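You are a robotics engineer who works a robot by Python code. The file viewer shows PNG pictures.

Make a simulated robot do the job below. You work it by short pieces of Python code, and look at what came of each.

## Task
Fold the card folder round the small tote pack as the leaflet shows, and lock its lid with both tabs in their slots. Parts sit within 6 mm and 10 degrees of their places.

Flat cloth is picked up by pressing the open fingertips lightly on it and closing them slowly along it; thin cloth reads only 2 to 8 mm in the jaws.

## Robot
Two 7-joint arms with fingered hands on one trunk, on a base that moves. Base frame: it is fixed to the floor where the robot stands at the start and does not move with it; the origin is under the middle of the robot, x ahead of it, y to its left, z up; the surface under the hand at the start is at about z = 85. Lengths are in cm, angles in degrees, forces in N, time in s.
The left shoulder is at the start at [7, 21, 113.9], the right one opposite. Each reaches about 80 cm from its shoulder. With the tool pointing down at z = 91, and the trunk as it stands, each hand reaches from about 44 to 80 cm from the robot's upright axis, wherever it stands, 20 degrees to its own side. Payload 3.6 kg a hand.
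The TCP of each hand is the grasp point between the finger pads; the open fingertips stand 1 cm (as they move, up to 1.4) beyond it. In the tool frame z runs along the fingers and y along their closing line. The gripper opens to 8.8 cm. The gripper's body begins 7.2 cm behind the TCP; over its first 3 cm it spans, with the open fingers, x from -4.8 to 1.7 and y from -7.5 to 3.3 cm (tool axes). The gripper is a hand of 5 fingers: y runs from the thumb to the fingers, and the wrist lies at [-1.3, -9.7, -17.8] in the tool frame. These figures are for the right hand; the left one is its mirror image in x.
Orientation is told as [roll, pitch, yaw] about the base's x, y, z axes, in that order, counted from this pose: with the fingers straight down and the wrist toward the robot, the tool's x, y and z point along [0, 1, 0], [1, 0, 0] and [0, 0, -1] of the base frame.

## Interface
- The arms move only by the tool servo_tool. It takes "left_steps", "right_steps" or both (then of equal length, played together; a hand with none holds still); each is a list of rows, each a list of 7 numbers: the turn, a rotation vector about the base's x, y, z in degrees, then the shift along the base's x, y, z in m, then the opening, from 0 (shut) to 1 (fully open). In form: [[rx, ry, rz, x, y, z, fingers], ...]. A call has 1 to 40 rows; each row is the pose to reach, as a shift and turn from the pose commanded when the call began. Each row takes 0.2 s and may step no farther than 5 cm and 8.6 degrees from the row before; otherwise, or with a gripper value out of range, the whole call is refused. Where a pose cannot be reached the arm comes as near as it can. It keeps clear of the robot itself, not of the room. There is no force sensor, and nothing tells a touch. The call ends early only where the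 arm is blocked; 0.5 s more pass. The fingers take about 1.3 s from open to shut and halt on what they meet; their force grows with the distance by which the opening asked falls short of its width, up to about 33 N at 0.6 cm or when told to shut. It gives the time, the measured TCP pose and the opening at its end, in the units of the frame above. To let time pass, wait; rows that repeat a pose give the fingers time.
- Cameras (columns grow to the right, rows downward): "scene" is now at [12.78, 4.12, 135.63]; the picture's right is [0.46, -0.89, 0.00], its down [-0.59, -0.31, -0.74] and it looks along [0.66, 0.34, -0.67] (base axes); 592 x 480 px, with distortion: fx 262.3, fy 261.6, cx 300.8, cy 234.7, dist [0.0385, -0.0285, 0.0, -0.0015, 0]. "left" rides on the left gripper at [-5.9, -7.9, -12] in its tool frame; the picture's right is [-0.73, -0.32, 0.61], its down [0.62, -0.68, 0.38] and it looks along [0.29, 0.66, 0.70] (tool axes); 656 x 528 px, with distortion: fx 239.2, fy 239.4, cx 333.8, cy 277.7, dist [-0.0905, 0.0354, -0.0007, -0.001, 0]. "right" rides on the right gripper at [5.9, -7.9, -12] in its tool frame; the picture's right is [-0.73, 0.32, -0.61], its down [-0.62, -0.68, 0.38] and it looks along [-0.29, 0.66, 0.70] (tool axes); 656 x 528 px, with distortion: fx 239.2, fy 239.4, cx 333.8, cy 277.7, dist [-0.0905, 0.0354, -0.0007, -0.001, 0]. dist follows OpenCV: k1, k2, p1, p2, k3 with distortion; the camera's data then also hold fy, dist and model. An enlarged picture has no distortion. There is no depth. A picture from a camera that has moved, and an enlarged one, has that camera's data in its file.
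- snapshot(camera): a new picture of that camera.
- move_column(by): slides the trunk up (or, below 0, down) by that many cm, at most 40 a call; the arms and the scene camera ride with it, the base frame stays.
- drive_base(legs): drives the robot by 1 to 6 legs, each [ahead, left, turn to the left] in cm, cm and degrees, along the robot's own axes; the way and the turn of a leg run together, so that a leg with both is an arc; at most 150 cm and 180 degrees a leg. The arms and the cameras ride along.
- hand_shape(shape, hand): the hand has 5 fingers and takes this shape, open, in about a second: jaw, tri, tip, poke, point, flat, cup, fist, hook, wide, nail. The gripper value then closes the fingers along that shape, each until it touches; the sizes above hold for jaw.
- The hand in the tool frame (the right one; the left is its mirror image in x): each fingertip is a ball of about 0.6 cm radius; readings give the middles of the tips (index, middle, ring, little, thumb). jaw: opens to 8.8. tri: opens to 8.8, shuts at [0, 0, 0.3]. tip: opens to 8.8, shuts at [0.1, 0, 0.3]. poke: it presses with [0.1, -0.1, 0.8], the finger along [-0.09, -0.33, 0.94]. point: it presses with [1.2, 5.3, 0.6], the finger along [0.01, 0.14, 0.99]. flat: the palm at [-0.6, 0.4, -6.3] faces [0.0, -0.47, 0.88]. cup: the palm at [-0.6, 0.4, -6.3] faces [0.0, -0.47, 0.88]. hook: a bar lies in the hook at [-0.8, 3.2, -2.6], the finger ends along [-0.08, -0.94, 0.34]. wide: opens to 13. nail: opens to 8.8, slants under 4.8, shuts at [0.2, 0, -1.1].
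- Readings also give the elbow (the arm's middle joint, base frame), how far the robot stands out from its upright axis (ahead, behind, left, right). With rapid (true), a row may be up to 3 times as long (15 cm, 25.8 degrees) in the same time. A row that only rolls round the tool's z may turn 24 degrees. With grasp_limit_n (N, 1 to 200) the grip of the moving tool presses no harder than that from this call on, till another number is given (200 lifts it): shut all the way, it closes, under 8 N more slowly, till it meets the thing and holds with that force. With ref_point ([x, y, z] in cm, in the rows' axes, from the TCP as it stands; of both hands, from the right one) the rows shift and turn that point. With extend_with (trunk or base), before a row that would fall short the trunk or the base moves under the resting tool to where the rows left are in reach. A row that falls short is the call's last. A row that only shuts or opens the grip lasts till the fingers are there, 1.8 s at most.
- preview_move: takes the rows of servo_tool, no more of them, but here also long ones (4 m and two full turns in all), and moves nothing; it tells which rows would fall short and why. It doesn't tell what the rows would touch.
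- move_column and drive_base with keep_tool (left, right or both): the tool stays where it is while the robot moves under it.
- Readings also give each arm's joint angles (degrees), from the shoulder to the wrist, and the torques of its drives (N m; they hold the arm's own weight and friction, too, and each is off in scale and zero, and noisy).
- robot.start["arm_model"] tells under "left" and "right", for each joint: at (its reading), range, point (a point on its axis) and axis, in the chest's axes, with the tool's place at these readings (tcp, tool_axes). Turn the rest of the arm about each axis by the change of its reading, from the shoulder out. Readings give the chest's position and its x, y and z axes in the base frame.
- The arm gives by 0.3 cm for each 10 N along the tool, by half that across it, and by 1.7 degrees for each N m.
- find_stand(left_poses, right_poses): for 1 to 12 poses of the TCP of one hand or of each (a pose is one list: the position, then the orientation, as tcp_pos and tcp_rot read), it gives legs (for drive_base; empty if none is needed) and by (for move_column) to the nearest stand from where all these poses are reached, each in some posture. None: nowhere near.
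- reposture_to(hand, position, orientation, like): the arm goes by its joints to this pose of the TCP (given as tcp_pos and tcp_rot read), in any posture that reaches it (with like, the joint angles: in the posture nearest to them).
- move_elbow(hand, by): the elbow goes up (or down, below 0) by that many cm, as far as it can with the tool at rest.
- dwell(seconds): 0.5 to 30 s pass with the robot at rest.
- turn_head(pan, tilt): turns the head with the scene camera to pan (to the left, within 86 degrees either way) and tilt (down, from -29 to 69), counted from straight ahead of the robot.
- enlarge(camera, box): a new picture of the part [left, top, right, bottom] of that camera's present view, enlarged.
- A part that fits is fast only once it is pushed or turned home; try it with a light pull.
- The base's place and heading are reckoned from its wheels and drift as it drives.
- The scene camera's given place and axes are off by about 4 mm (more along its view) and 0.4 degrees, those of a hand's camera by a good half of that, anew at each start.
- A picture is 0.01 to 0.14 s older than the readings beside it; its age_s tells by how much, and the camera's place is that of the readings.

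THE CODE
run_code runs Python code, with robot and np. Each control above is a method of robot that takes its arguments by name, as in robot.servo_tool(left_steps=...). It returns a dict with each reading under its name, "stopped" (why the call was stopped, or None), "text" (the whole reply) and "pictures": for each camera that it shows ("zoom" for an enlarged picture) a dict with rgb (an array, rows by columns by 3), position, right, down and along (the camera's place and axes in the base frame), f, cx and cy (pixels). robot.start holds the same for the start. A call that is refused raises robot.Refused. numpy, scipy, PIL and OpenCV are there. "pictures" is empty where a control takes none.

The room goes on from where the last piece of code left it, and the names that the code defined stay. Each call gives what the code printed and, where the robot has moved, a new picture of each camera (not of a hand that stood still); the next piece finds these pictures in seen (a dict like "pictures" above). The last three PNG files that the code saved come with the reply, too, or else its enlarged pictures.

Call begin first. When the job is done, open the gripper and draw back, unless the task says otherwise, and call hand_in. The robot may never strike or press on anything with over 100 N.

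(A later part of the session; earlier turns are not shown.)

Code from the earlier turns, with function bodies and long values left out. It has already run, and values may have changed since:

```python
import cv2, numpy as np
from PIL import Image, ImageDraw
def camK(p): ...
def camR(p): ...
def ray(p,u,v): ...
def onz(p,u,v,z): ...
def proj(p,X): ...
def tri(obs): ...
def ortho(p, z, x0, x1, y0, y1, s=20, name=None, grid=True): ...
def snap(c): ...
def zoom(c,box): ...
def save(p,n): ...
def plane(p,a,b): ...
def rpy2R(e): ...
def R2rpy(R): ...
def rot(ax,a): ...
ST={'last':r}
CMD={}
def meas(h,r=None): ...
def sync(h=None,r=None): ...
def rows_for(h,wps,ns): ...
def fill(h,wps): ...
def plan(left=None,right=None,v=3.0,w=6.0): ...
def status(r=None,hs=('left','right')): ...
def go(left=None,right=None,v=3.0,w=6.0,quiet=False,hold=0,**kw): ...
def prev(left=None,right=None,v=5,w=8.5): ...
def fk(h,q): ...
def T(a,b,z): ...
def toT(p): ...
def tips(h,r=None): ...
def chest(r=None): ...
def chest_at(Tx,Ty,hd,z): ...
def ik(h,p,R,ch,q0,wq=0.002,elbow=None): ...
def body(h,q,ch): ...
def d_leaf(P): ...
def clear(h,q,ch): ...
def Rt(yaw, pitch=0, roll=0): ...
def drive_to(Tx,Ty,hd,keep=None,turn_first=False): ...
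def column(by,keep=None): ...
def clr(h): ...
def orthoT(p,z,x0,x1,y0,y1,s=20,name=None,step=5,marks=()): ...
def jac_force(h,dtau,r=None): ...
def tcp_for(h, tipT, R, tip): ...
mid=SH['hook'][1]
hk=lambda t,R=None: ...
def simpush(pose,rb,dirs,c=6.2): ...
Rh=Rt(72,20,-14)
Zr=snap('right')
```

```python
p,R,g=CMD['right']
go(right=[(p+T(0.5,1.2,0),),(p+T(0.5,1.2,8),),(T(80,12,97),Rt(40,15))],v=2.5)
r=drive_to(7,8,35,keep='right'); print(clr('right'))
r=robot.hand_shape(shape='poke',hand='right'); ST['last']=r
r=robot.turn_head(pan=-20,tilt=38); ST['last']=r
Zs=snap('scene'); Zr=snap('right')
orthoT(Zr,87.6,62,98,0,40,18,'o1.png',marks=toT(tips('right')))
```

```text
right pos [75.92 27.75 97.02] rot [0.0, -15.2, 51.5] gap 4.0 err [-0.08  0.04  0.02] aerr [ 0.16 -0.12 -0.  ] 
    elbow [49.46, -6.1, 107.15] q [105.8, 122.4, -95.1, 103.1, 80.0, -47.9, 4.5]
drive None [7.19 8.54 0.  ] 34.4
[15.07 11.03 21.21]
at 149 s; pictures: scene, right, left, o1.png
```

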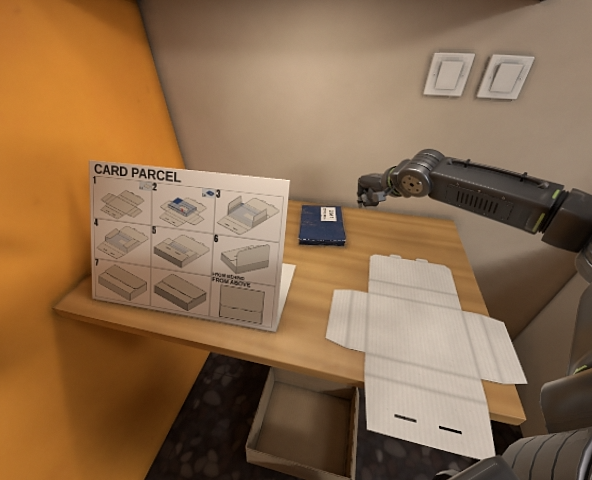

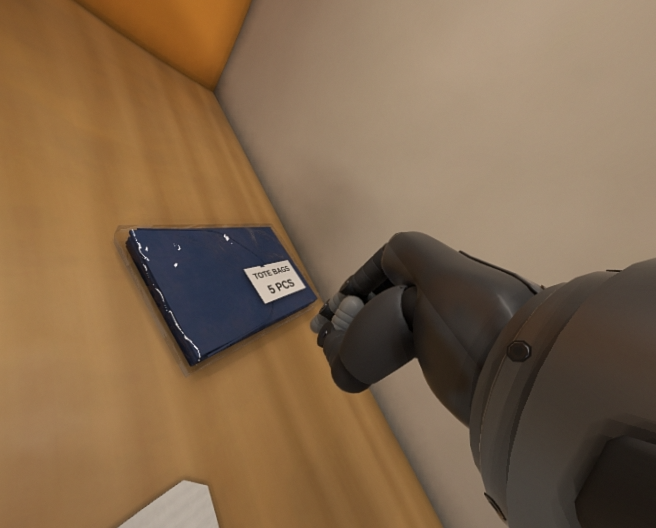

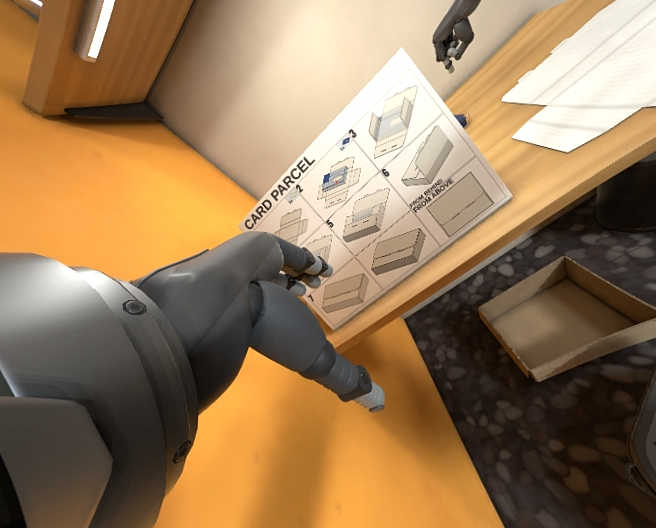

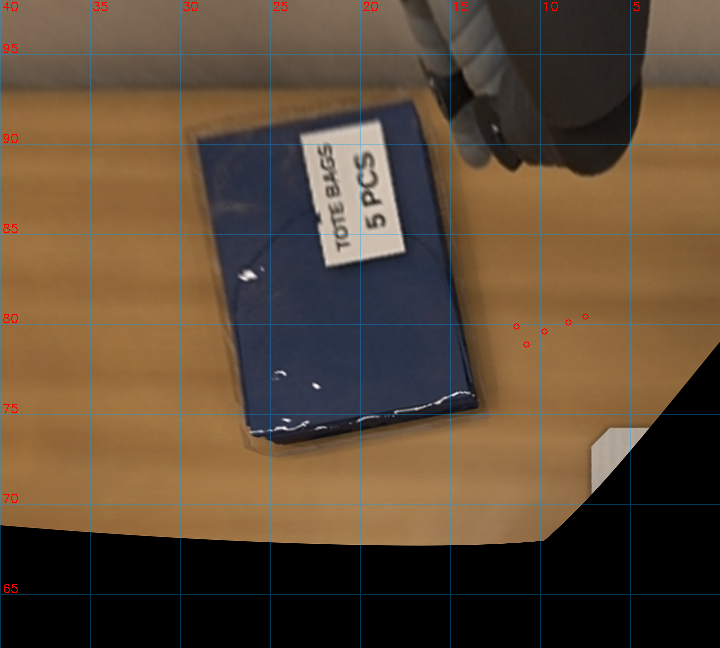

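```python
r=drive_to(7,9,45,keep='right')
pk=np.array([0.17,0.37,0.33])
Rk=Rt(45,20)
pkp=lambda t,R=None: tcp_for('right',t,Rk if R is None else R,pk)
q=np.array(ST['last']['right_joint angles'])
q2,e=ik('right',pkp((89.7,31.5,86.2)),Rk,chest(),q); print(q2,e,clear('right',q2,chest()))
prev(right=[(pkp((89.7,31.5,91)),Rk),(pkp((89.7,31.5,86.2)),)])
if e<0.05 and clear('right',q2,chest()).min()>2:
    go(right=[(pkp((89.7,31.5,91)),Rk),(pkp((89.7,31.5,86.2)),)],v=2)
    go(right=[(pkp((89.9,30,86.2)),),(pkp((90.3,16,86.2)),)],v=1.0)
    go(right=[(pkp((90.6,17,86.2)),),(pkp((90,17,91)),),(pkp((80,4,96)),)],v=2.5)
    Zr=snap('right'); orthoT(Zr,87.6,62,98,-5,35,18,'o1.png')
```

```text
drive None [7.05 8.06 0.  ] 44.9
[ 77.14  42.   -88.    40.52  92.51 -21.52  -4.45] 0.005156361851368146 [14.16  1.86  9.97]
every row is in reach
right fingertips at the last pose, as now bent (base frame): [[81.4, 48.2, 86.1], [81.3, 46.3, 90.0], [82.1, 45.1, 90.5], [82.7, 44.3, 90.9], [80.3, 47.2, 89.4]]
at 151 s; pictures: scene, left
```

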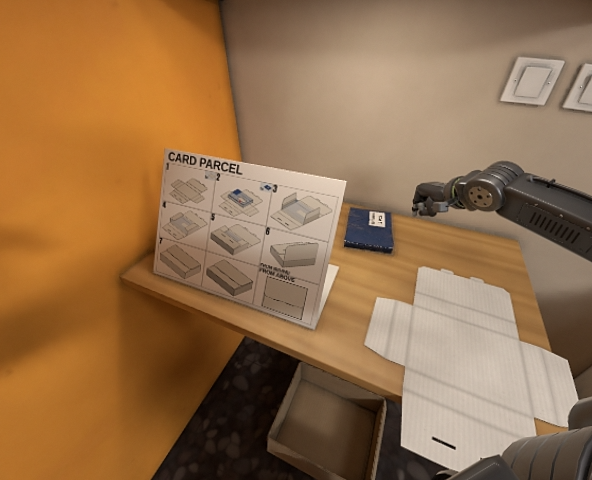

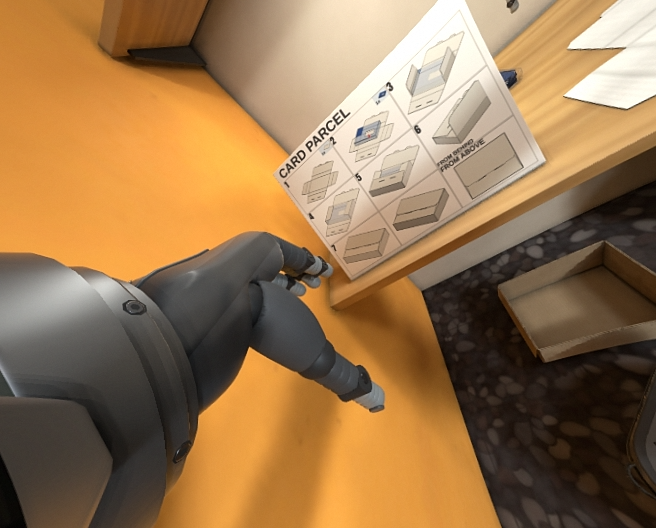

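```python
go(right=[(pkp((89.3,31.7,91)),Rk),(pkp((89.3,31.7,86.2)),)],v=2)
go(right=[(pkp((89.6,30,86.2)),),(pkp((89.8,16,86.2)),)],v=1.0)
go(right=[(pkp((90.0,17,86.2)),),(pkp((89.8,17,91)),),(pkp((80,2,96)),)],v=2.5)
Zr=snap('right'); orthoT(Zr,87.6,62,98,-5,35,18,'o1.png')
```

```text
right pos [81.02 48.37 86.78] rot [0.0, -19.9, 56.4] gap 0.0 err [-0.05 -0.02  0.4 ] aerr [-0.08  0.06 -0.1 ] 
    elbow [55.11, 13.16, 106.58] q [79.8, 43.1, -94.2, 42.9, 94.5, -20.0, -1.5]
right pos [84.52 33.3  86.97] rot [0.0, -19.8, 56.4] gap 0.0 err [-0.17  0.2   0.59] aerr [-0.17  0.11 -0.1 ] 
    elbow [56.88, 0.14, 107.27] q [74.6, 67.6, -88.5, 61.8, 106.4, -19.9, -18.0]
right pos [77.8  17.24 96.32] rot [0.0, -20.0, 56.6] gap 0.0 err [-0.08 -0.19  0.14] aerr [ 0.  -0.   0.1] 
    elbow [49.75, -17.01, 111.65] q [84.3, 103.1, -88.0, 97.2, 101.1, -29.8, -12.4]
at 162 s; pictures: scene, right, o1.png
```

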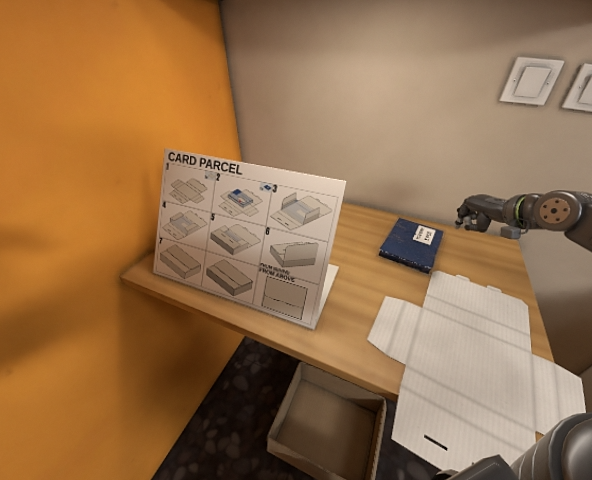

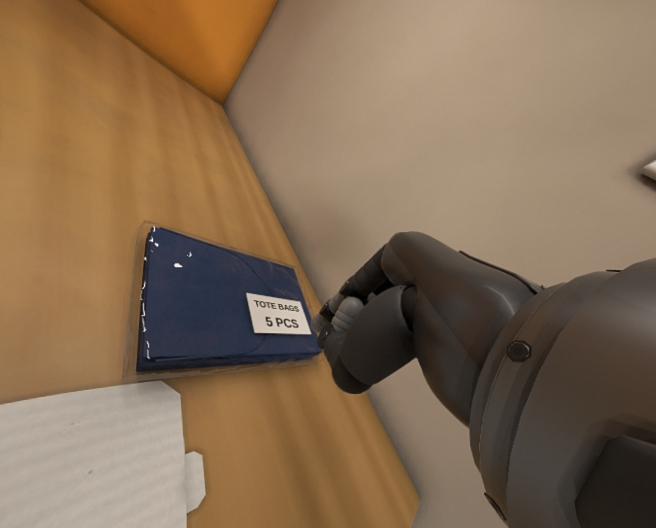

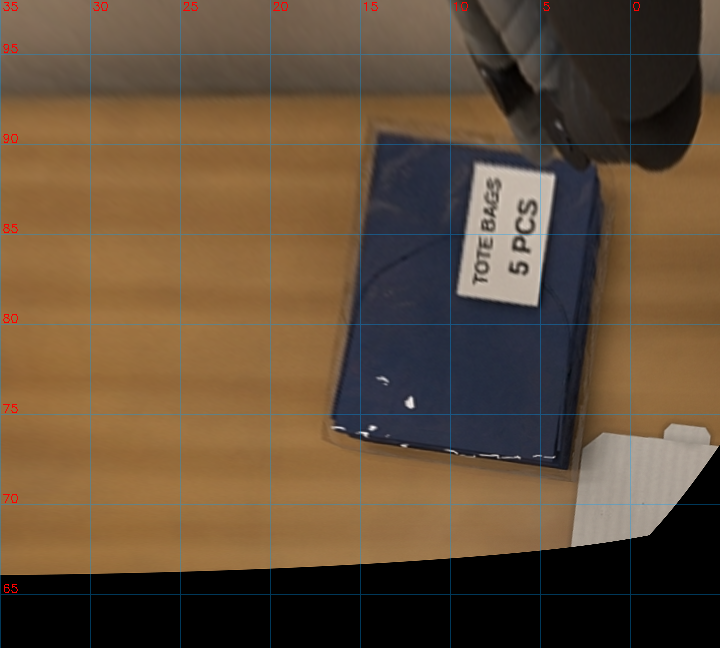

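```python
orthoT(seen['scene'],85.1,25,98,-30,35,11,'o1.png')
def plan_push(pose,rb,nb,ang,L,c=11.3,verbose=True):
    # rb: finger centre in the pack's frame, nb: inward normal; ang: tilt of the push from the normal (deg, + = ccw)
    x,y,th=pose; path=[]; rb=np.array(rb,float); db=rot([0,0,1],ang)[:2,:2]@np.array(nb,float)
    for i in range(int(L*10)+1):
        Rm=rot([0,0,1],th)[:2,:2]; rx,ry=Rm@rb; vp=Rm@db*0.1; D=c*c+rx*rx+ry*ry
        vx=((c*c+rx*rx)*vp[0]+rx*ry*vp[1])/D; vy=(rx*ry*vp[0]+(c*c+ry*ry)*vp[1])/D; w=(rx*vy-ry*vx)/c/c
        if i%20==0:
            cs=np.array([[9.45,6.8],[9.45,-6.8],[-9.45,6.8],[-9.45,-6.8]])@Rm.T+[x,y]; fb=Rm.T@[vx,vy]
            path.append((x+rx,y+ry,th))
            if verbose: print('c',np.array([x,y,th]),'finger',np.array([x+rx,y+ry]),'corners',cs.ravel().round(1),'fr %.2f'%(np.cross(nb,fb)/np.dot(nb,fb)))
        x+=vx;y+=vy;th+=np.degrees(w)
    return path,(x,y,th)
pa,e1=plan_push((81.2,9.2,-8),(-8.2,-7.4),(0,1),15,16)
pb,e2=plan_push(e1,(8.2,7.4),(0,-1),30,14)
```

```text
c [81.2  9.2 -8. ] finger [72.05  3.01] corners [91.5 14.6 89.6  1.2 72.8 17.2 70.9  3.8] fr -0.05
c [ 81.49  10.45 -12.51] finger [71.88  5.01] corners [92.2 15.  89.2  1.8 73.7 19.1 70.8  5.9] fr -0.05
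c [ 81.88  11.68 -17.03] finger [71.87  7.01] corners [92.9 15.4 88.9  2.4 74.8 21.  70.9  7.9] fr -0.05
c [ 82.36  12.87 -21.54] finger [72.02  9.  ] corners [93.6 15.7 88.7  3.1 76.1 22.7 71.1 10. ] fr -0.05
c [ 82.94  14.02 -26.06] finger [72.32 10.98] corners [94.4 16.  88.4  3.8 77.4 24.3 71.5 12.1] fr -0.05
c [ 83.6   15.13 -30.57] finger [72.78 12.93] corners [95.2 16.2 88.3  4.5 78.9 25.8 72.  14.1] fr -0.05
c [ 84.35  16.17 -35.08] finger [73.39 14.83] corners [96.  16.3 88.2  5.2 80.5 27.2 72.7 16. ] fr -0.05
c [ 85.18  17.16 -39.6 ] finger [74.15 16.68] corners [96.8 16.4 88.1  5.9 82.2 28.4 73.6 17.9] fr -0.05
c [ 86.09  18.07 -44.11] finger [75.05 18.47] corners [97.6 16.4 88.1  6.6 84.  29.5 74.6 19.8] fr -0.05
c [ 86.14  18.12 -44.34] finger [97.17 17.68] corners [97.6 16.4 88.1  6.6 84.1 29.6 74.6 19.9] fr 0.35
c [ 85.64  17.15 -49.3 ] finger [96.6  15.76] corners [97.  14.4 86.6  5.6 84.6 28.8 74.3 19.9] fr 0.35
c [ 85.06  16.24 -54.25] finger [95.86 13.91] corners [96.1 12.5 85.1  4.6 85.1 27.9 74.  19.9] fr 0.35
c [ 84.4   15.37 -59.21] finger [94.96 12.12] corners [95.1 10.7 83.4  3.8 85.4 27.  73.7 20. ] fr 0.35
c [ 83.68  14.57 -64.17] finger [93.91 10.42] corners [93.9  9.  81.7  3.1 85.7 26.  73.4 20.1] fr 0.35
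c [ 82.88  13.83 -69.12] finger [92.72  8.81] corners [92.6  7.4 79.9  2.6 85.9 25.1 73.2 20.2] fr 0.35
c [ 82.03  13.17 -74.08] finger [91.39  7.31] corners [91.2  5.9 78.1  2.2 86.  24.1 72.9 20.4] fr 0.35
c [ 81.12  12.58 -79.04] finger [89.94  5.94] corners [89.6  4.6 76.2  2.  86.  23.1 72.6 20.6] fr 0.35
at 162 s; pictures: o1.png
```

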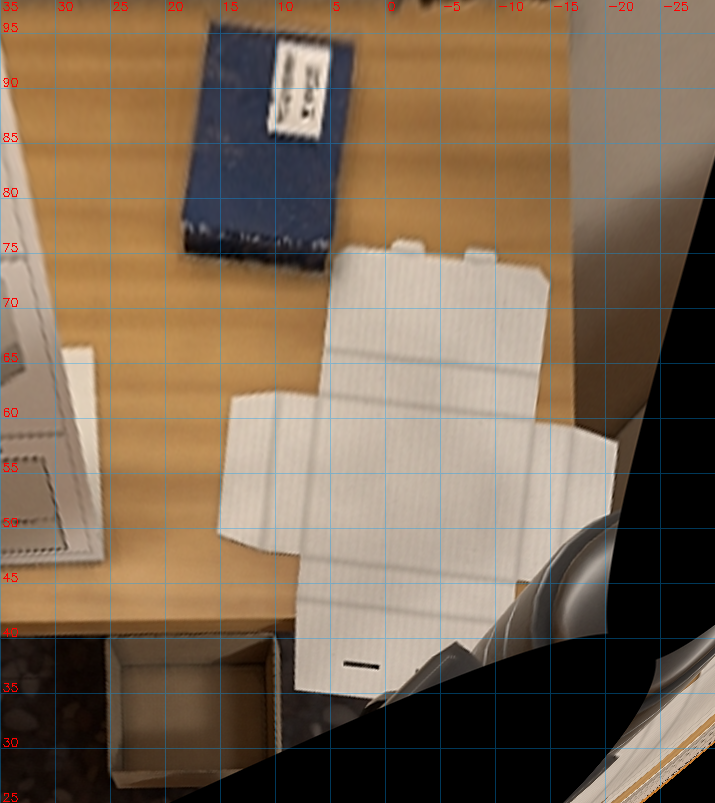

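```python
pa,e1=plan_push((81.2,9.2,-8),(-8.0,-7.4),(0,1),32,14)
Rk=Rt(25,20)
x0,y0,_=pa[0]
go(right=[(pkp((x0,y0-1.8,91)),Rk),(pkp((x0,y0-1.8,86.3)),)],v=2)
go(right=[(pkp((x,y,86.3)),) for x,y,_ in pa],v=1.0)
x,y,_=pa[-1]
go(right=[(pkp((x-0.7,y-0.8,86.3)),),(pkp((x-0.7,y-0.8,91)),),(pkp((78,4,96)),Rt(45,20))],v=2.5)
Zr=snap('right'); orthoT(Zr,87.6,62,98,-5,35,18,'o1.png')
```

```text
c [81.2  9.2 -8. ] finger [72.25  2.99] corners [91.5 14.6 89.6  1.2 72.8 17.2 70.9  3.8] fr 0.42
c [ 80.97  10.26 -12.98] finger [71.51  4.85] corners [91.7 14.8 88.7  1.5 73.3 19.  70.2  5.8] fr 0.42
c [ 80.83  11.33 -17.96] finger [70.94  6.76] corners [91.9 14.9 87.7  2.  73.9 20.7 69.7  7.8] fr 0.42
c [ 80.79  12.42 -22.93] finger [70.54  8.72] corners [92.1 15.  86.8  2.5 74.7 22.4 69.4  9.8] fr 0.42
c [ 80.84  13.5  -27.91] finger [70.31 10.71] corners [92.4 15.1 86.   3.1 75.7 23.9 69.3 11.9] fr 0.42
c [ 80.98  14.58 -32.89] finger [70.25 12.71] corners [92.6 15.2 85.2  3.7 76.7 25.4 69.4 14. ] fr 0.42
c [ 81.22  15.63 -37.87] finger [70.36 14.7 ] corners [92.9 15.2 84.5  4.5 77.9 26.8 69.6 16.1] fr 0.42
c [ 81.55  16.67 -42.84] finger [70.65 16.68] corners [93.1 15.2 83.9  5.3 79.2 28.1 70.  18.1] fr 0.42
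right pos [70.13 14.97 86.44] rot [-0.3, -20.0, 36.6] gap 0.0 err [-0.16 -0.18 -0.04] aerr [-0.23 -0.17 -0.  ] 
    elbow [46.29, -20.14, 109.37] q [93.7, 111.1, -115.2, 122.2, 20.5, -33.6, 70.7]
right pos [65.68 29.94 86.43] rot [-0.4, -20.1, 36.7] gap 0.0 err [ 0.04 -0.08 -0.05] aerr [-0.24 -0.3   0.06] 
    elbow [55.26, -7.27, 110.47] q [95.8, 82.1, -119.1, 122.5, 14.5, -56.5, 93.1]
right pos [75.45 18.78 96.14] rot [-0.2, -19.8, 56.6] gap 0.0 err [ 0.08 -0.28 -0.04] aerr [-0.27 -0.05  0.03] 
    elbow [49.13, -17.15, 109.18] q [103.7, 104.3, -103.1, 103.9, 87.0, -34.0, -0.5]
at 170 s; pictures: scene, right, o1.png
```

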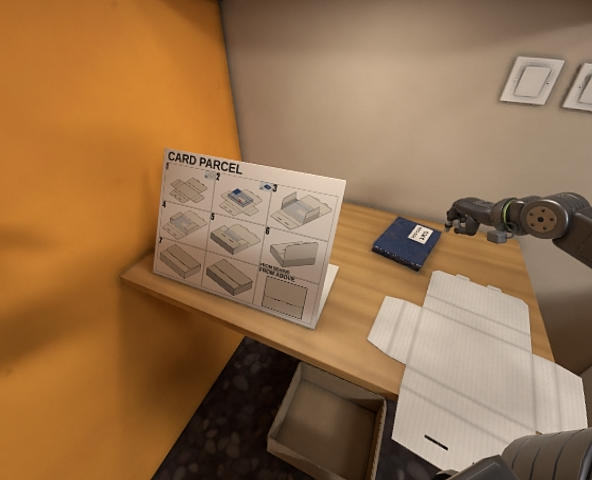

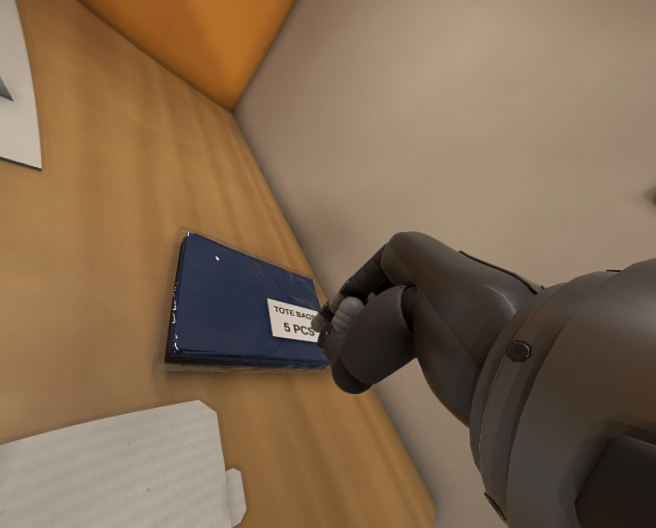

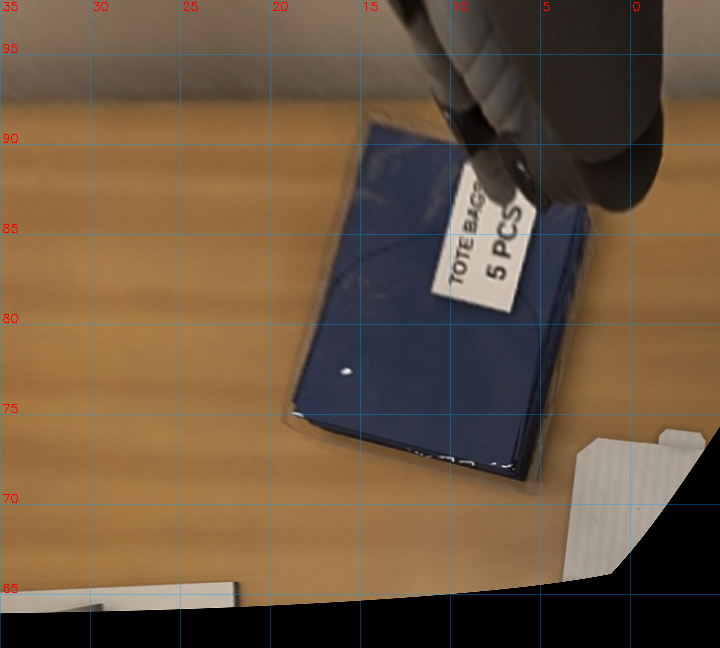

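```python
def plan_n(pose,rb,nb,L,c=11.3,verbose=True):
    x,y,th=pose; path=[]; rb=np.array(rb,float); nb=np.array(nb,float); m=rb[0]*nb[1]-rb[1]*nb[0]; k=0.1/(1+m*m/c/c)
    for i in range(int(round(L*10))+1):
        Rm=rot([0,0,1],th)[:2,:2]; r_=Rm@rb; n_=Rm@nb
        if i%20==0 or i==int(round(L*10)):
            cs=np.array([[9.45,6.8],[9.45,-6.8],[-9.45,6.8],[-9.45,-6.8]])@Rm.T+[x,y]
            path.append((x+r_[0],y+r_[1],n_.copy()))
            if verbose and (i%40==0 or i==int(round(L*10))): print('c',np.array([x,y,th]),'finger',np.array([x,y])+r_,'corners',cs.ravel().round(1))
        x+=k*n_[0];y+=k*n_[1];th+=np.degrees(k*m/c/c)
    return path,(x,y,th)
p1,e1=plan_n((81.2,10.6,-15.5),(10.05,-5.2),(-1,0),8)
p2,e2=plan_n(e1,(-7.7,-7.4),(0,1),12)
p3,e3=plan_n(e2,(-10.05,5.2),(1,0),16)
def do_push(path,Rk_,z=86.3,back=1.6):
    global Rk
    Rk=Rk_; x,y,n=path[0]
    go(right=[(pkp((x-back*n[0],y-back*n[1],91.5)),Rk),(pkp((x-back*n[0],y-back*n[1],z)),)],v=2,quiet=True)
    go(right=[(pkp((x,y,z)),) for x,y,_ in path],v=1.0); print(clr('right'))
    x,y,n=path[-1]
    go(right=[(pkp((x-n[0],y-n[1],z)),),(pkp((x-n[0],y-n[1],91.5)),)],v=2.5,quiet=True)
do_push(p1,Rt(25,20))
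do_push(p2,Rt(25,20))
go(right=[(pkp((77,8,96)),Rt(45,20))],v=2.5)
Zr=snap('right'); orthoT(Zr,87.6,62,98,-5,35,18,'o1.png')
```

```text
c [ 81.2  10.6 -15.5] finger [89.49  2.9 ] corners [92.1 14.6 88.5  1.5 73.9 19.7 70.3  6.6]
c [ 78.09  11.69 -23.2 ] finger [85.27  2.95] corners [89.5 14.2 84.1  1.7 72.1 21.7 66.7  9.2]
c [ 75.15  13.18 -30.9 ] finger [81.1   3.56] corners [86.7 14.2 79.8  2.5 70.5 23.9 63.5 12.2]
c [ 75.08  13.23 -31.1 ] finger [64.66 10.87] corners [86.7 14.2 79.7  2.5 70.5 23.9 63.5 12.3]
c [ 76.67  15.44 -40.53] finger [66.01 14.82] corners [88.3 14.5 79.4  4.1 73.9 26.8 65.1 16.4]
c [ 78.6   17.37 -49.97] finger [67.98 18.5 ] corners [89.9 14.5 79.5  5.8 77.7 29.  67.3 20.2]
c [ 80.82  18.95 -59.41] finger [70.54 21.81] corners [91.5 14.3 79.8  7.4 81.9 30.5 70.2 23.6]
c [ 80.88  18.98 -59.65] finger [80.29 30.28] corners [91.5 14.3 79.8  7.4 82.  30.6 70.2 23.7]
c [ 82.36  16.03 -67.35] finger [83.29 27.31] corners [92.3  9.9 79.7  4.7 85.  27.4 72.4 22.1]
c [ 83.43  12.91 -75.05] finger [85.86 23.96] corners [92.4  5.5 79.3  2.  87.6 23.8 74.4 20.3]
c [ 84.07   9.68 -82.75] finger [87.96 20.3 ] corners [92.   1.2 78.5 -0.6 89.6 19.9 76.1 18.2]
c [ 84.27   6.38 -90.46] finger [89.55 16.39] corners [91.  -3.1 77.4 -3.  91.1 15.8 77.5 15.9]
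right pos [78.65 19.14 86.47] rot [-0.1, -19.8, 36.3] gap 0.0 err [ 0.16 -0.11 -0.01] aerr [-0.19  0.11 -0.23] 
    elbow [51.9, -14.06, 110.43] q [86.3, 95.7, -107.0, 101.7, 29.9, -26.9, 68.2]
[22.17 10.62 10.14]
right pos [64.47 34.94 86.39] rot [-0.2, -19.8, 36.4] gap 0.0 err [-0.03 -0.08 -0.09] aerr [-0.27  0.05 -0.17] 
    elbow [56.88, -2.54, 109.75] q [87.8, 72.7, -109.6, 118.2, 17.0, -61.4, 94.5]
[ 2.2  21.29 10.07]
right pos [73.44 22.66 96.05] rot [-0.1, -19.9, 56.7] gap 0.0 err [-0.15 -0.12 -0.13] aerr [-0.14 -0.02  0.17] 
    elbow [50.84, -15.94, 110.69] q [97.0, 100.5, -98.7, 107.9, 76.7, -32.5, 13.6]
at 189 s; pictures: scene, right, o1.png
```

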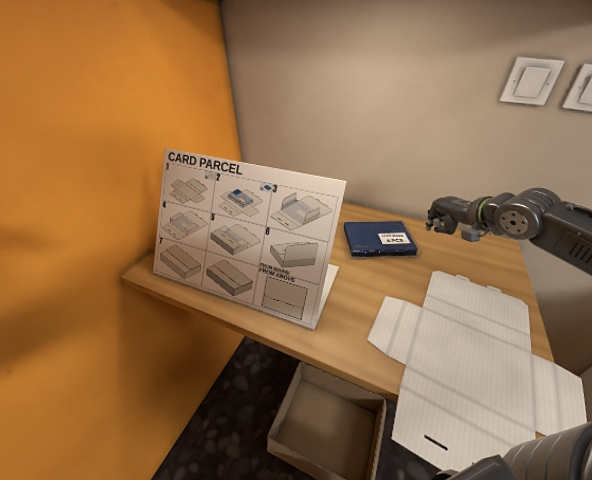

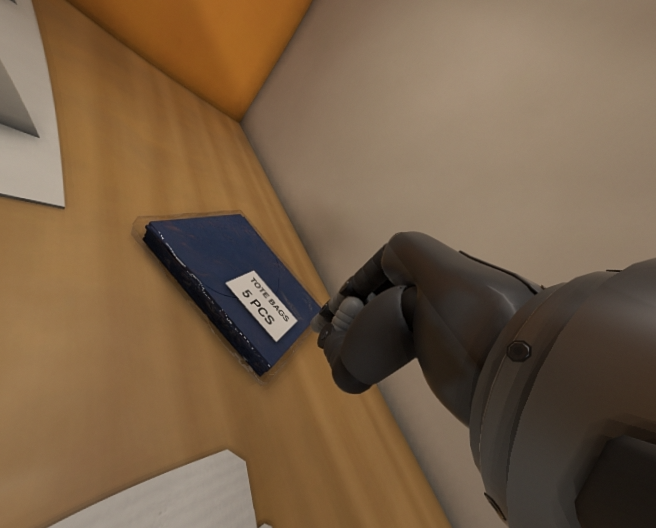

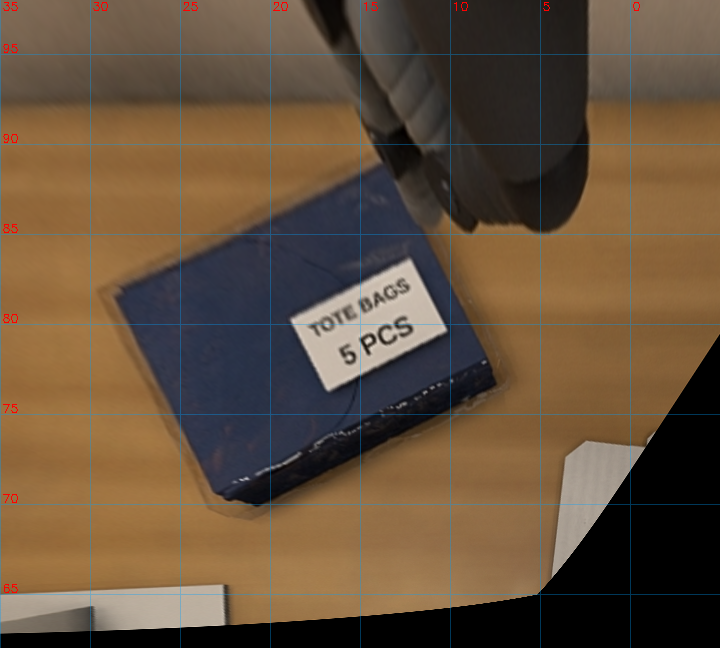

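```python
p3,e3=plan_n((79.7,18.3,-64),(-10.05,4.6),(1,0),15)
do_push(p3,Rt(45,20))
go(right=[(pkp((76,-4,96)),Rt(35,20))],v=2.5)
Zr=snap('right'); orthoT(Zr,87.6,62,98,-15,25,18,'o1.png')
```

```text
c [ 79.7  18.3 -64. ] finger [79.43 29.35] corners [90.  12.8 77.7  6.8 81.7 29.8 69.4 23.8]
c [ 81.01  15.13 -71.08] finger [82.11 26.13] corners [90.5  8.4 77.6  4.  84.4 26.3 71.5 21.9]
c [ 81.93  11.83 -78.17] finger [84.37 22.61] corners [90.5  4.  77.2  1.2 86.6 22.5 73.3 19.7]
c [ 82.43   8.44 -85.25] finger [86.18 18.83] corners [90.  -0.4 76.4 -1.5 88.4 18.4 74.9 17.3]
c [ 82.53   5.86 -90.56] finger [87.23 15.87] corners [89.2 -3.7 75.6 -3.5 89.4 15.2 75.8 15.4]
right pos [82.2  32.36 86.41] rot [-0.2, -19.8, 56.7] gap 0.0 err [ 0.   -0.1  -0.07] aerr [-0.27 -0.05  0.13] 
    elbow [56.9, -2.03, 110.24] q [91.3, 71.4, -113.6, 71.9, 102.5, -12.0, -5.6]
[20.97  4.36 10.03]
right pos [74.94 10.45 96.13] rot [-0.3, -20.0, 46.7] gap 0.0 err [-0.22 -0.3  -0.05] aerr [-0.19 -0.2   0.1 ] 
    elbow [44.03, -21.37, 106.12] q [110.2, 117.8, -103.9, 109.9, 79.1, -39.8, 3.9]
at 202 s; pictures: scene, right, o1.png
```

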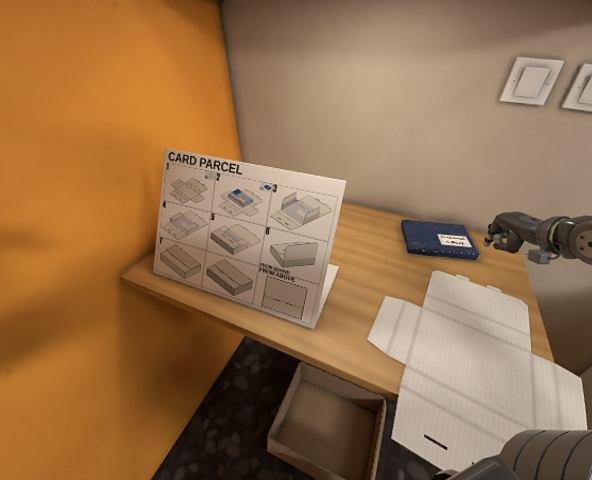

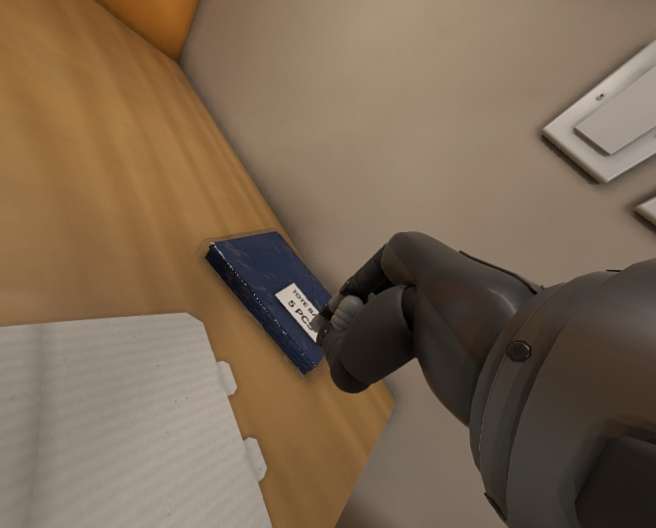

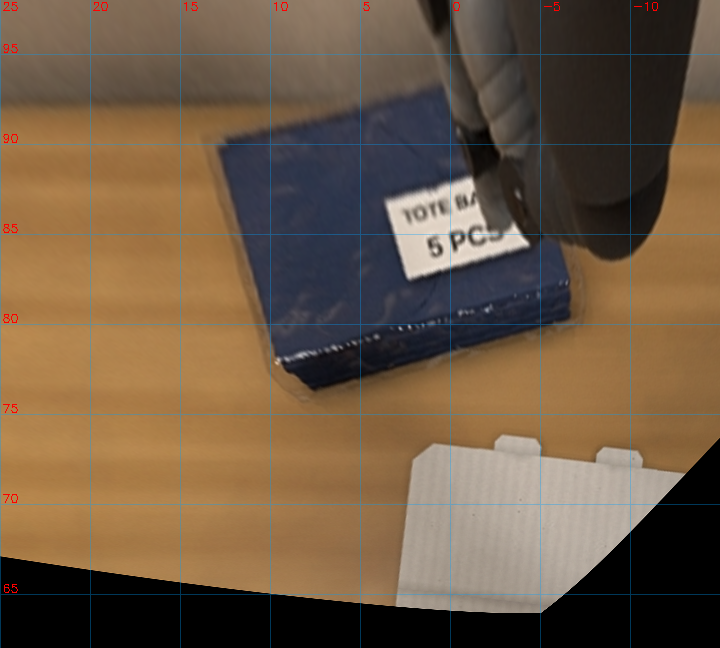

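```python
def sq_pose(h,c,th,half,z,pitch=10,roll=10,dyaw=0):
    # c: pack centre (desk), th: heading of the pack's short axis
    s=1 if h=='left' else -1
    R=Rt(th+dyaw*s,pitch,-s*roll)
    n=np.array([-np.sin(np.radians(th)),np.cos(np.radians(th))])*s
    return T(c[0]+n[0]*half,c[1]+n[1]*half,z),R
ql0=np.array([40,70,-10,60,100,-50,20.]); qr0=np.array([90,30,-95,60,70,-40,40.])
for st in [(12,-10,14,108),(12,-14,14,108),(14,-18,16,108),(12,-14,10,114),(14,-18,14,114)]:
    ch=chest_at(*st); print(st)
    for c,th,z in [((86.3,3.2),14,86.7),((70,0),3,91),((53,-3),-7,86.8)]:
        for h,q0 in (('left',ql0),('right',qr0)):
            p,R=sq_pose(h,c,th,10.2,z); q,e=ik(h,p,R,ch,q0); print('   ',h,c,q.round(),round(e,2),clear(h,q,ch))
```

```text
(12, -10, 14, 108)
    left (86.3, 3.2) [ 70.   6. -54.  47.  34. -54.  38.] 0.0 [-0.59  7.7   8.37]
    right (86.3, 3.2) [ 86.  25. -95.  54.  69. -38.  44.] 0.0 [34.05  1.81 12.24]
    left (70, 0) [ 57.  26. -49. 100.  37. -76.  44.] 0.0 [ 1.85 21.63  4.31]
    right (70, 0) [ 89.  49. -92. 116.  42. -72.  89.] 0.0 [28.8  20.36 16.54]
    left (53, -3) [ 38.  39. -46. 133.  35. -79.  49.] 0.0 [ 9.85 36.52  7.07]
    right (53, -3) [ 123.   22. -137.  142.   47.  -79.  152.] 4.28 [27.37 36.62 11.94]
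(12, -14, 14, 108)
    left (86.3, 3.2) [ 71.  10. -53.  45.  38. -52.  33.] 0.0 [1.02 7.71 8.64]
    right (86.3, 3.2) [ 86.  18. -95.  47.  69. -39.  44.] 0.0 [34.05  1.81 12.24]
    left (70, 0) [ 57.  31. -46.  99.  41. -73.  40.] 0.0 [ 2.79 21.63  5.04]
    right (70, 0) [ 89.  41. -92. 112.  42. -74.  92.] 0.0 [28.8  20.36 16.54]
    left (53, -3) [ 34.  45. -39. 132.  40. -75.  43.] 0.0 [10.26 36.52  8.59]
    right (53, -3) [ 125.   13. -135.  142.   51.  -79.  159.] 1.81 [29.56 38.44 12.17]
(14, -18, 16, 108)
    left (86.3, 3.2) [ 69.  13. -52.  49.  40. -53.  30.] 0.0 [1.79 7.7  7.99]
    right (86.3, 3.2) [ 87.  19. -97.  54.  62. -41.  55.] 0.0 [34.06  1.81 12.24]
    left (70, 0) [ 55.  35. -45. 100.  45. -72.  36.] 0.0 [ 3.52 21.63  5.55]
    right (70, 0) [ 90.  37. -94. 113.  41. -79.  98.] 0.0 [28.8  20.36 16.54]
    left (53, -3) [ 31.  51. -35. 133.  46. -69.  39.] 0.0 [10.26 36.52  9.02]
    right (53, -3) [ 127.    3. -132.  142.   57.  -79.  168.] 0.66 [30.69 39.15 12.28]
(12, -14, 10, 114)
    left (86.3, 3.2) [ 63.  15. -50.  49.  33. -48.  35.] 0.0 [ 1.21  7.7  10.14]
    right (86.3, 3.2) [ 79.   4. -92.  27.  75. -32.  30.] 0.0 [34.05  1.82 12.24]
    left (70, 0) [ 46.  35. -42. 101.  36. -68.  40.] 0.0 [ 3.43 21.63  7.62]
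    right (70, 0) [ 81.  35. -93. 106.  33. -70.  92.] 0.0 [28.8  20.36 16.54]
    left (53, -3) [ 19.  48. -34. 132.  32. -66.  41.] 0.0 [10.26 36.52  9.54]
    right (53, -3) [ 117.    3. -142.  139.   39.  -79.  169.] 0.01 [31.4  39.49 12.35]
(14, -18, 14, 114)
    left (86.3, 3.2) [ 63.  14. -50.  48.  37. -47.  29.] 0.0 [ 2.59  7.7  10.23]
    right (86.3, 3.2) [ 80.  12. -97.  44.  61. -35.  53.] 0.0 [34.06  1.81 12.24]
    left (70, 0) [ 46.  36. -42. 101.  40. -66.  35.] 0.0 [ 4.15 21.63  8.16]
    right (70, 0) [ 81.  34. -93. 109.  32. -77.  98.] 0.0 [28.8  20.36 16.54]
    left (53, -3) [ 18.  51. -32. 131.  38. -62.  36.] 0.0 [10.26 36.52 10.75]
    right (53, -3) [ 117.   -1. -138.  137.   48.  -79.  170.] 1.24 [30.95 37.54 13.04]
at 202 s; pictures: none, as the robot has not moved
```

```python
ch=chest_at(14,-18,14,116)
for c,th,z in [((86.3,3.2),14,86.7),((70,0),3,91),((62,0),0,100)]:
    p,R=sq_pose('left',c,th,10.2,z); q,e=ik('left',p,R,ch,np.array([20,100,10,60,100,-50,10.]),elbow=T(35,10,135)); print(c,q.round(),round(e,2),clear('left',q,ch))
go(right=[(T(68,-12,102),Rt(20,10))],v=3)
r=robot.hand_shape(shape='jaw',hand='right'); ST['last']=r
r=column(6,keep='right')
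r=drive_to(7,-8,30,keep='right'); status()
print(toT(ST['last']['left_tcp_pos']),clr('left'))
```

```text
(86.3, 3.2) [ 71.  18. -76.  45.  52. -37.  39.] 0.0 [ 2.24  7.7  12.26]
(70, 0) [ 70.  47. -81.  99.  45. -47.  56.] 0.0 [ 4.04 21.63 16.56]
(62, 0) [ 69.  58. -66. 119.  55. -61.  52.] 0.0 [ 7.74 28.99 22.54]
right pos [ 69.     1.53 101.91] rot [0.0, -9.9, 31.8] gap 0.0 err [-0.03 -0.27 -0.09] aerr [-0.05  0.09  0.3 ] 
    elbow [38.98, -24.59, 106.82] q [106.3, 128.7, -82.8, 121.3, 78.2, -67.2, 16.9]
column None [5.22, 9.32, 117.0]
drive None [ 7.23 -7.85  0.  ] 29.0
left pos [ 20.31  35.43 115.96] rot [0.1, -10.3, 10.8] gap 8.77 err [0. 0. 0.] aerr [0. 0. 0.] 
    elbow [-18.62, 38.27, 119.34] q [59.3, 91.6, -22.0, 140.2, 101.2, -68.9, 25.0]
right pos [ 69.18   0.95 101.89] rot [-0.2, -9.7, 31.1] gap 8.32 err [0. 0. 0.] aerr [0. 0. 0.] 
    elbow [52.86, -35.49, 118.49] q [104.7, 80.7, -104.5, 123.9, 51.2, -63.0, 63.3]
[ 26.97  30.67 115.96] [29.04 64.22 99.  ]
at 213 s; pictures: scene, right, left
```

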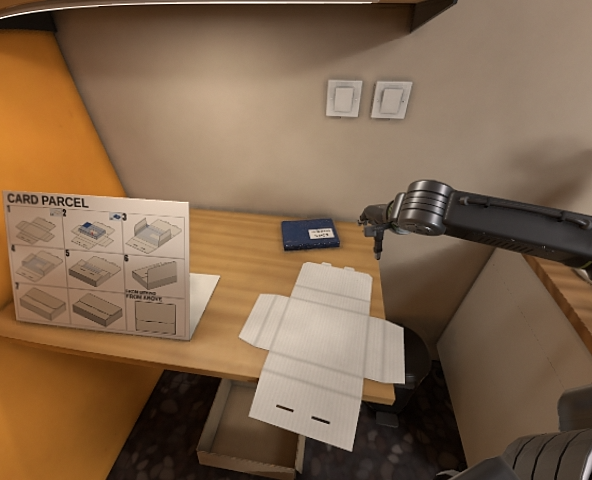

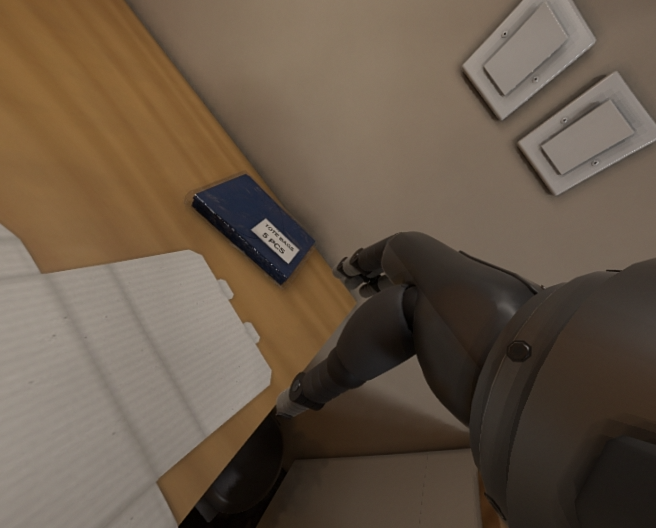

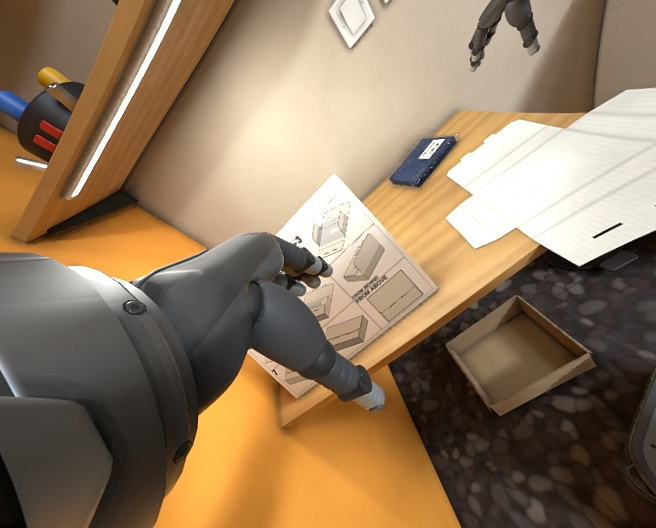

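```python
p,R,g=CMD['left']
Rl=Rt(-75,-10)
prev(left=[(T(30,25,110),Rl)])
go(left=[(T(30,25,110),Rl)],v=3,w=6)
```

```text
every row is in reach
left fingertips at the last pose, as now bent (base frame): [[26.1, 25.9, 108.9], [27.3, 26.5, 108.8], [28.6, 27.1, 109.1], [29.8, 27.6, 110.7], [22.2, 34.9, 110.7]]
left pos [ 24.39  30.32 109.87] rot [-0.1, 9.9, -63.2] gap 8.77 err [-0.02 -0.16 -0.13] aerr [-0.13  0.04  0.32] 
    elbow [-5.47, 43.91, 122.89] q [109.4, 63.3, -88.7, 122.6, 125.9, -80.8, -42.7]
at 216 s; pictures: scene, left
```

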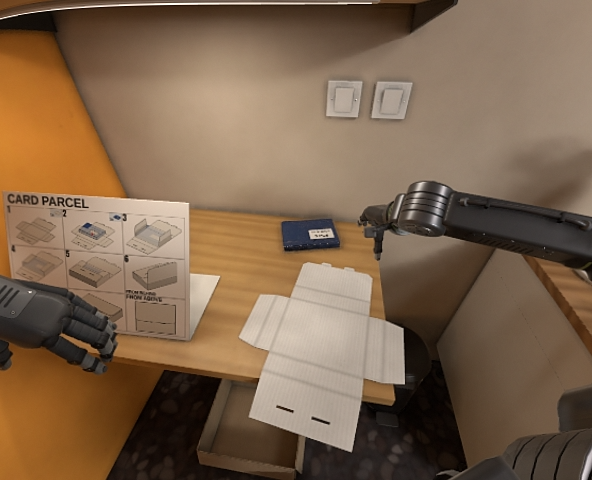

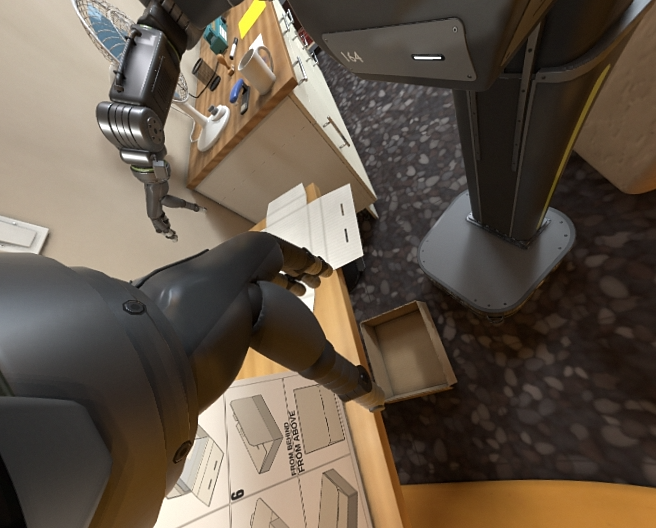

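```python
go(left=[(T(38,22,110),Rt(-20,10))],v=3,w=6)
r=drive_to(16,-24,20,keep='right',turn_first=True); status()
r=column(-5)
pL,RL=sq_pose('left',(68,-1),10,11,98); pR,RR=sq_pose('right',(70,-1),10,11,98)
prev(left=[(pL,RL)]); prev(right=[(pR,RR)])
go(left=[(pL,RL,0.6)],right=[(pR,RR,0.6)],v=3); print(clr('left'),clr('right'))
r=robot.turn_head(pan=0,tilt=35); ST['last']=r
```

```text
left pos [ 32.97  28.94 110.05] rot [-0.2, -9.8, -8.7] gap 8.77 err [ 0.12 -0.19  0.05] aerr [-0.16  0.23 -0.23] 
    elbow [-6.85, 43.59, 123.68] q [113.9, 65.1, -97.4, 134.7, 88.2, -49.6, 26.6]
drive None [ 16.18 -24.32   0.  ] 20.700000000000003
left pos [ 49.84  10.94 109.97] rot [-0.2, -10.0, -17.4] gap 8.77 err [0. 0. 0.] aerr [0. 0. 0.] 
    elbow [13.12, 31.08, 123.56] q [114.9, 65.1, -97.9, 134.6, 88.9, -49.6, 26.3]
right pos [ 69.1    0.94 101.86] rot [-0.5, -9.6, 31.2] gap 8.32 err [0. 0. 0.] aerr [0. 0. 0.] 
    elbow [68.13, -34.41, 121.83] q [101.1, 36.2, -101.0, 119.7, 48.3, -79.6, 90.9]
column None [20.74, -20.43, 112.35]
every row is in reach
left fingertips at the last pose, as now bent (base frame): [[67.6, 24.1, 98.7], [67.2, 25.5, 98.4], [66.7, 26.8, 98.4], [65.7, 28.1, 99.7], [58.3, 21.1, 97.0]]
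every row is in reach
right fingertips at the last pose, as now bent (base frame): [[77.1, 4.9, 98.7], [77.7, 3.7, 98.3], [78.2, 2.4, 98.4], [78.2, 0.8, 99.6], [68.2, 0.9, 96.9]]
left pos [62.7  22.88 98.13] rot [-10.0, -9.7, 21.4] gap 5.3 err [-0.1   0.07  0.13] aerr [-0.11  0.28 -0.1 ] 
    elbow [21.36, 31.12, 116.17] q [101.8, 51.0, -102.6, 107.5, 61.9, -47.6, 62.2]
right pos [72.72  2.65 97.96] rot [10.0, -10.1, 21.6] gap 5.49 err [-0.11 -0.09 -0.04] aerr [ 0.04 -0.09  0.1 ] 
    elbow [67.61, -34.54, 119.04] q [106.0, 36.1, -107.0, 113.3, 49.5, -70.2, 101.6]
[ 9.11 25.47 23.88] [31.97 19.05 23.5 ]
at 229 s; pictures: scene, right, left
```

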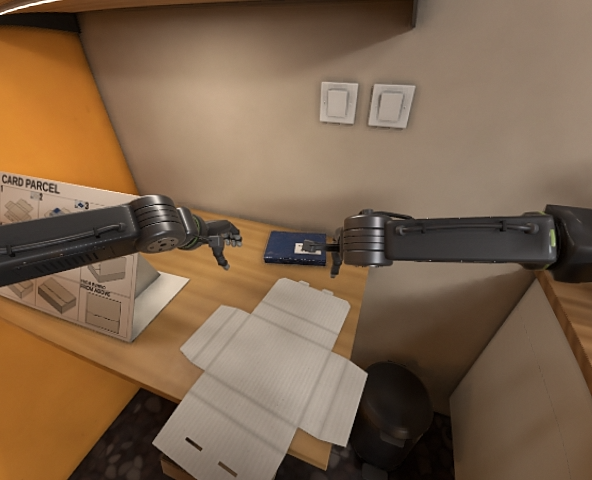

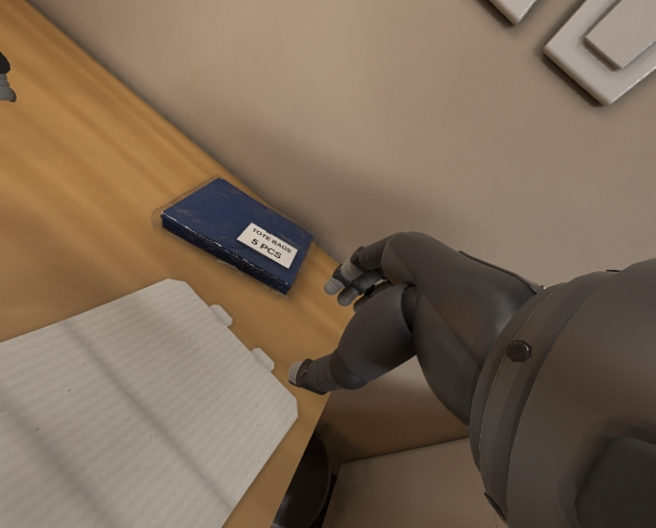

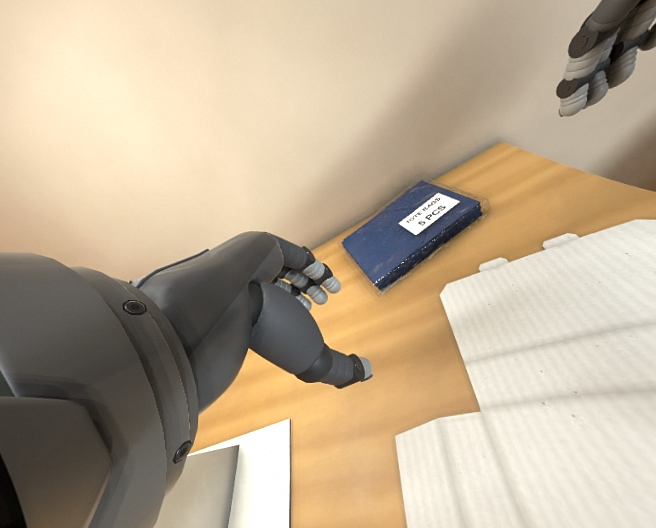

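```python
ZL=zoom('left',[330,150,500,310]); ZR=zoom('right',[145,160,325,310])
a=orthoT(ZL,87.65,72,98,-14,18,20); b=orthoT(ZR,87.65,72,98,-14,18,20)
Image.fromarray(np.hstack([a,b])).save('o1.png'); save(ZL,'a1.png'); save(ZR,'a2.png')
print(ST['last']['left_fingertips'],ST['last']['right_fingertips'])
```

```text
[[-0.48, 3.19, 0.32], [0.94, 3.27, 0.44], [2.3, 3.34, 0.0], [3.57, 3.43, -1.0], [0.04, -3.16, 0.22]] [[0.53, 3.18, 0.32], [-0.93, 3.16, 0.3], [-2.24, 3.36, 0.0], [-3.44, 3.42, -1.05], [-0.06, -3.3, 0.3]]
at 229 s; pictures: o1.png, a1.png, a2.png
```

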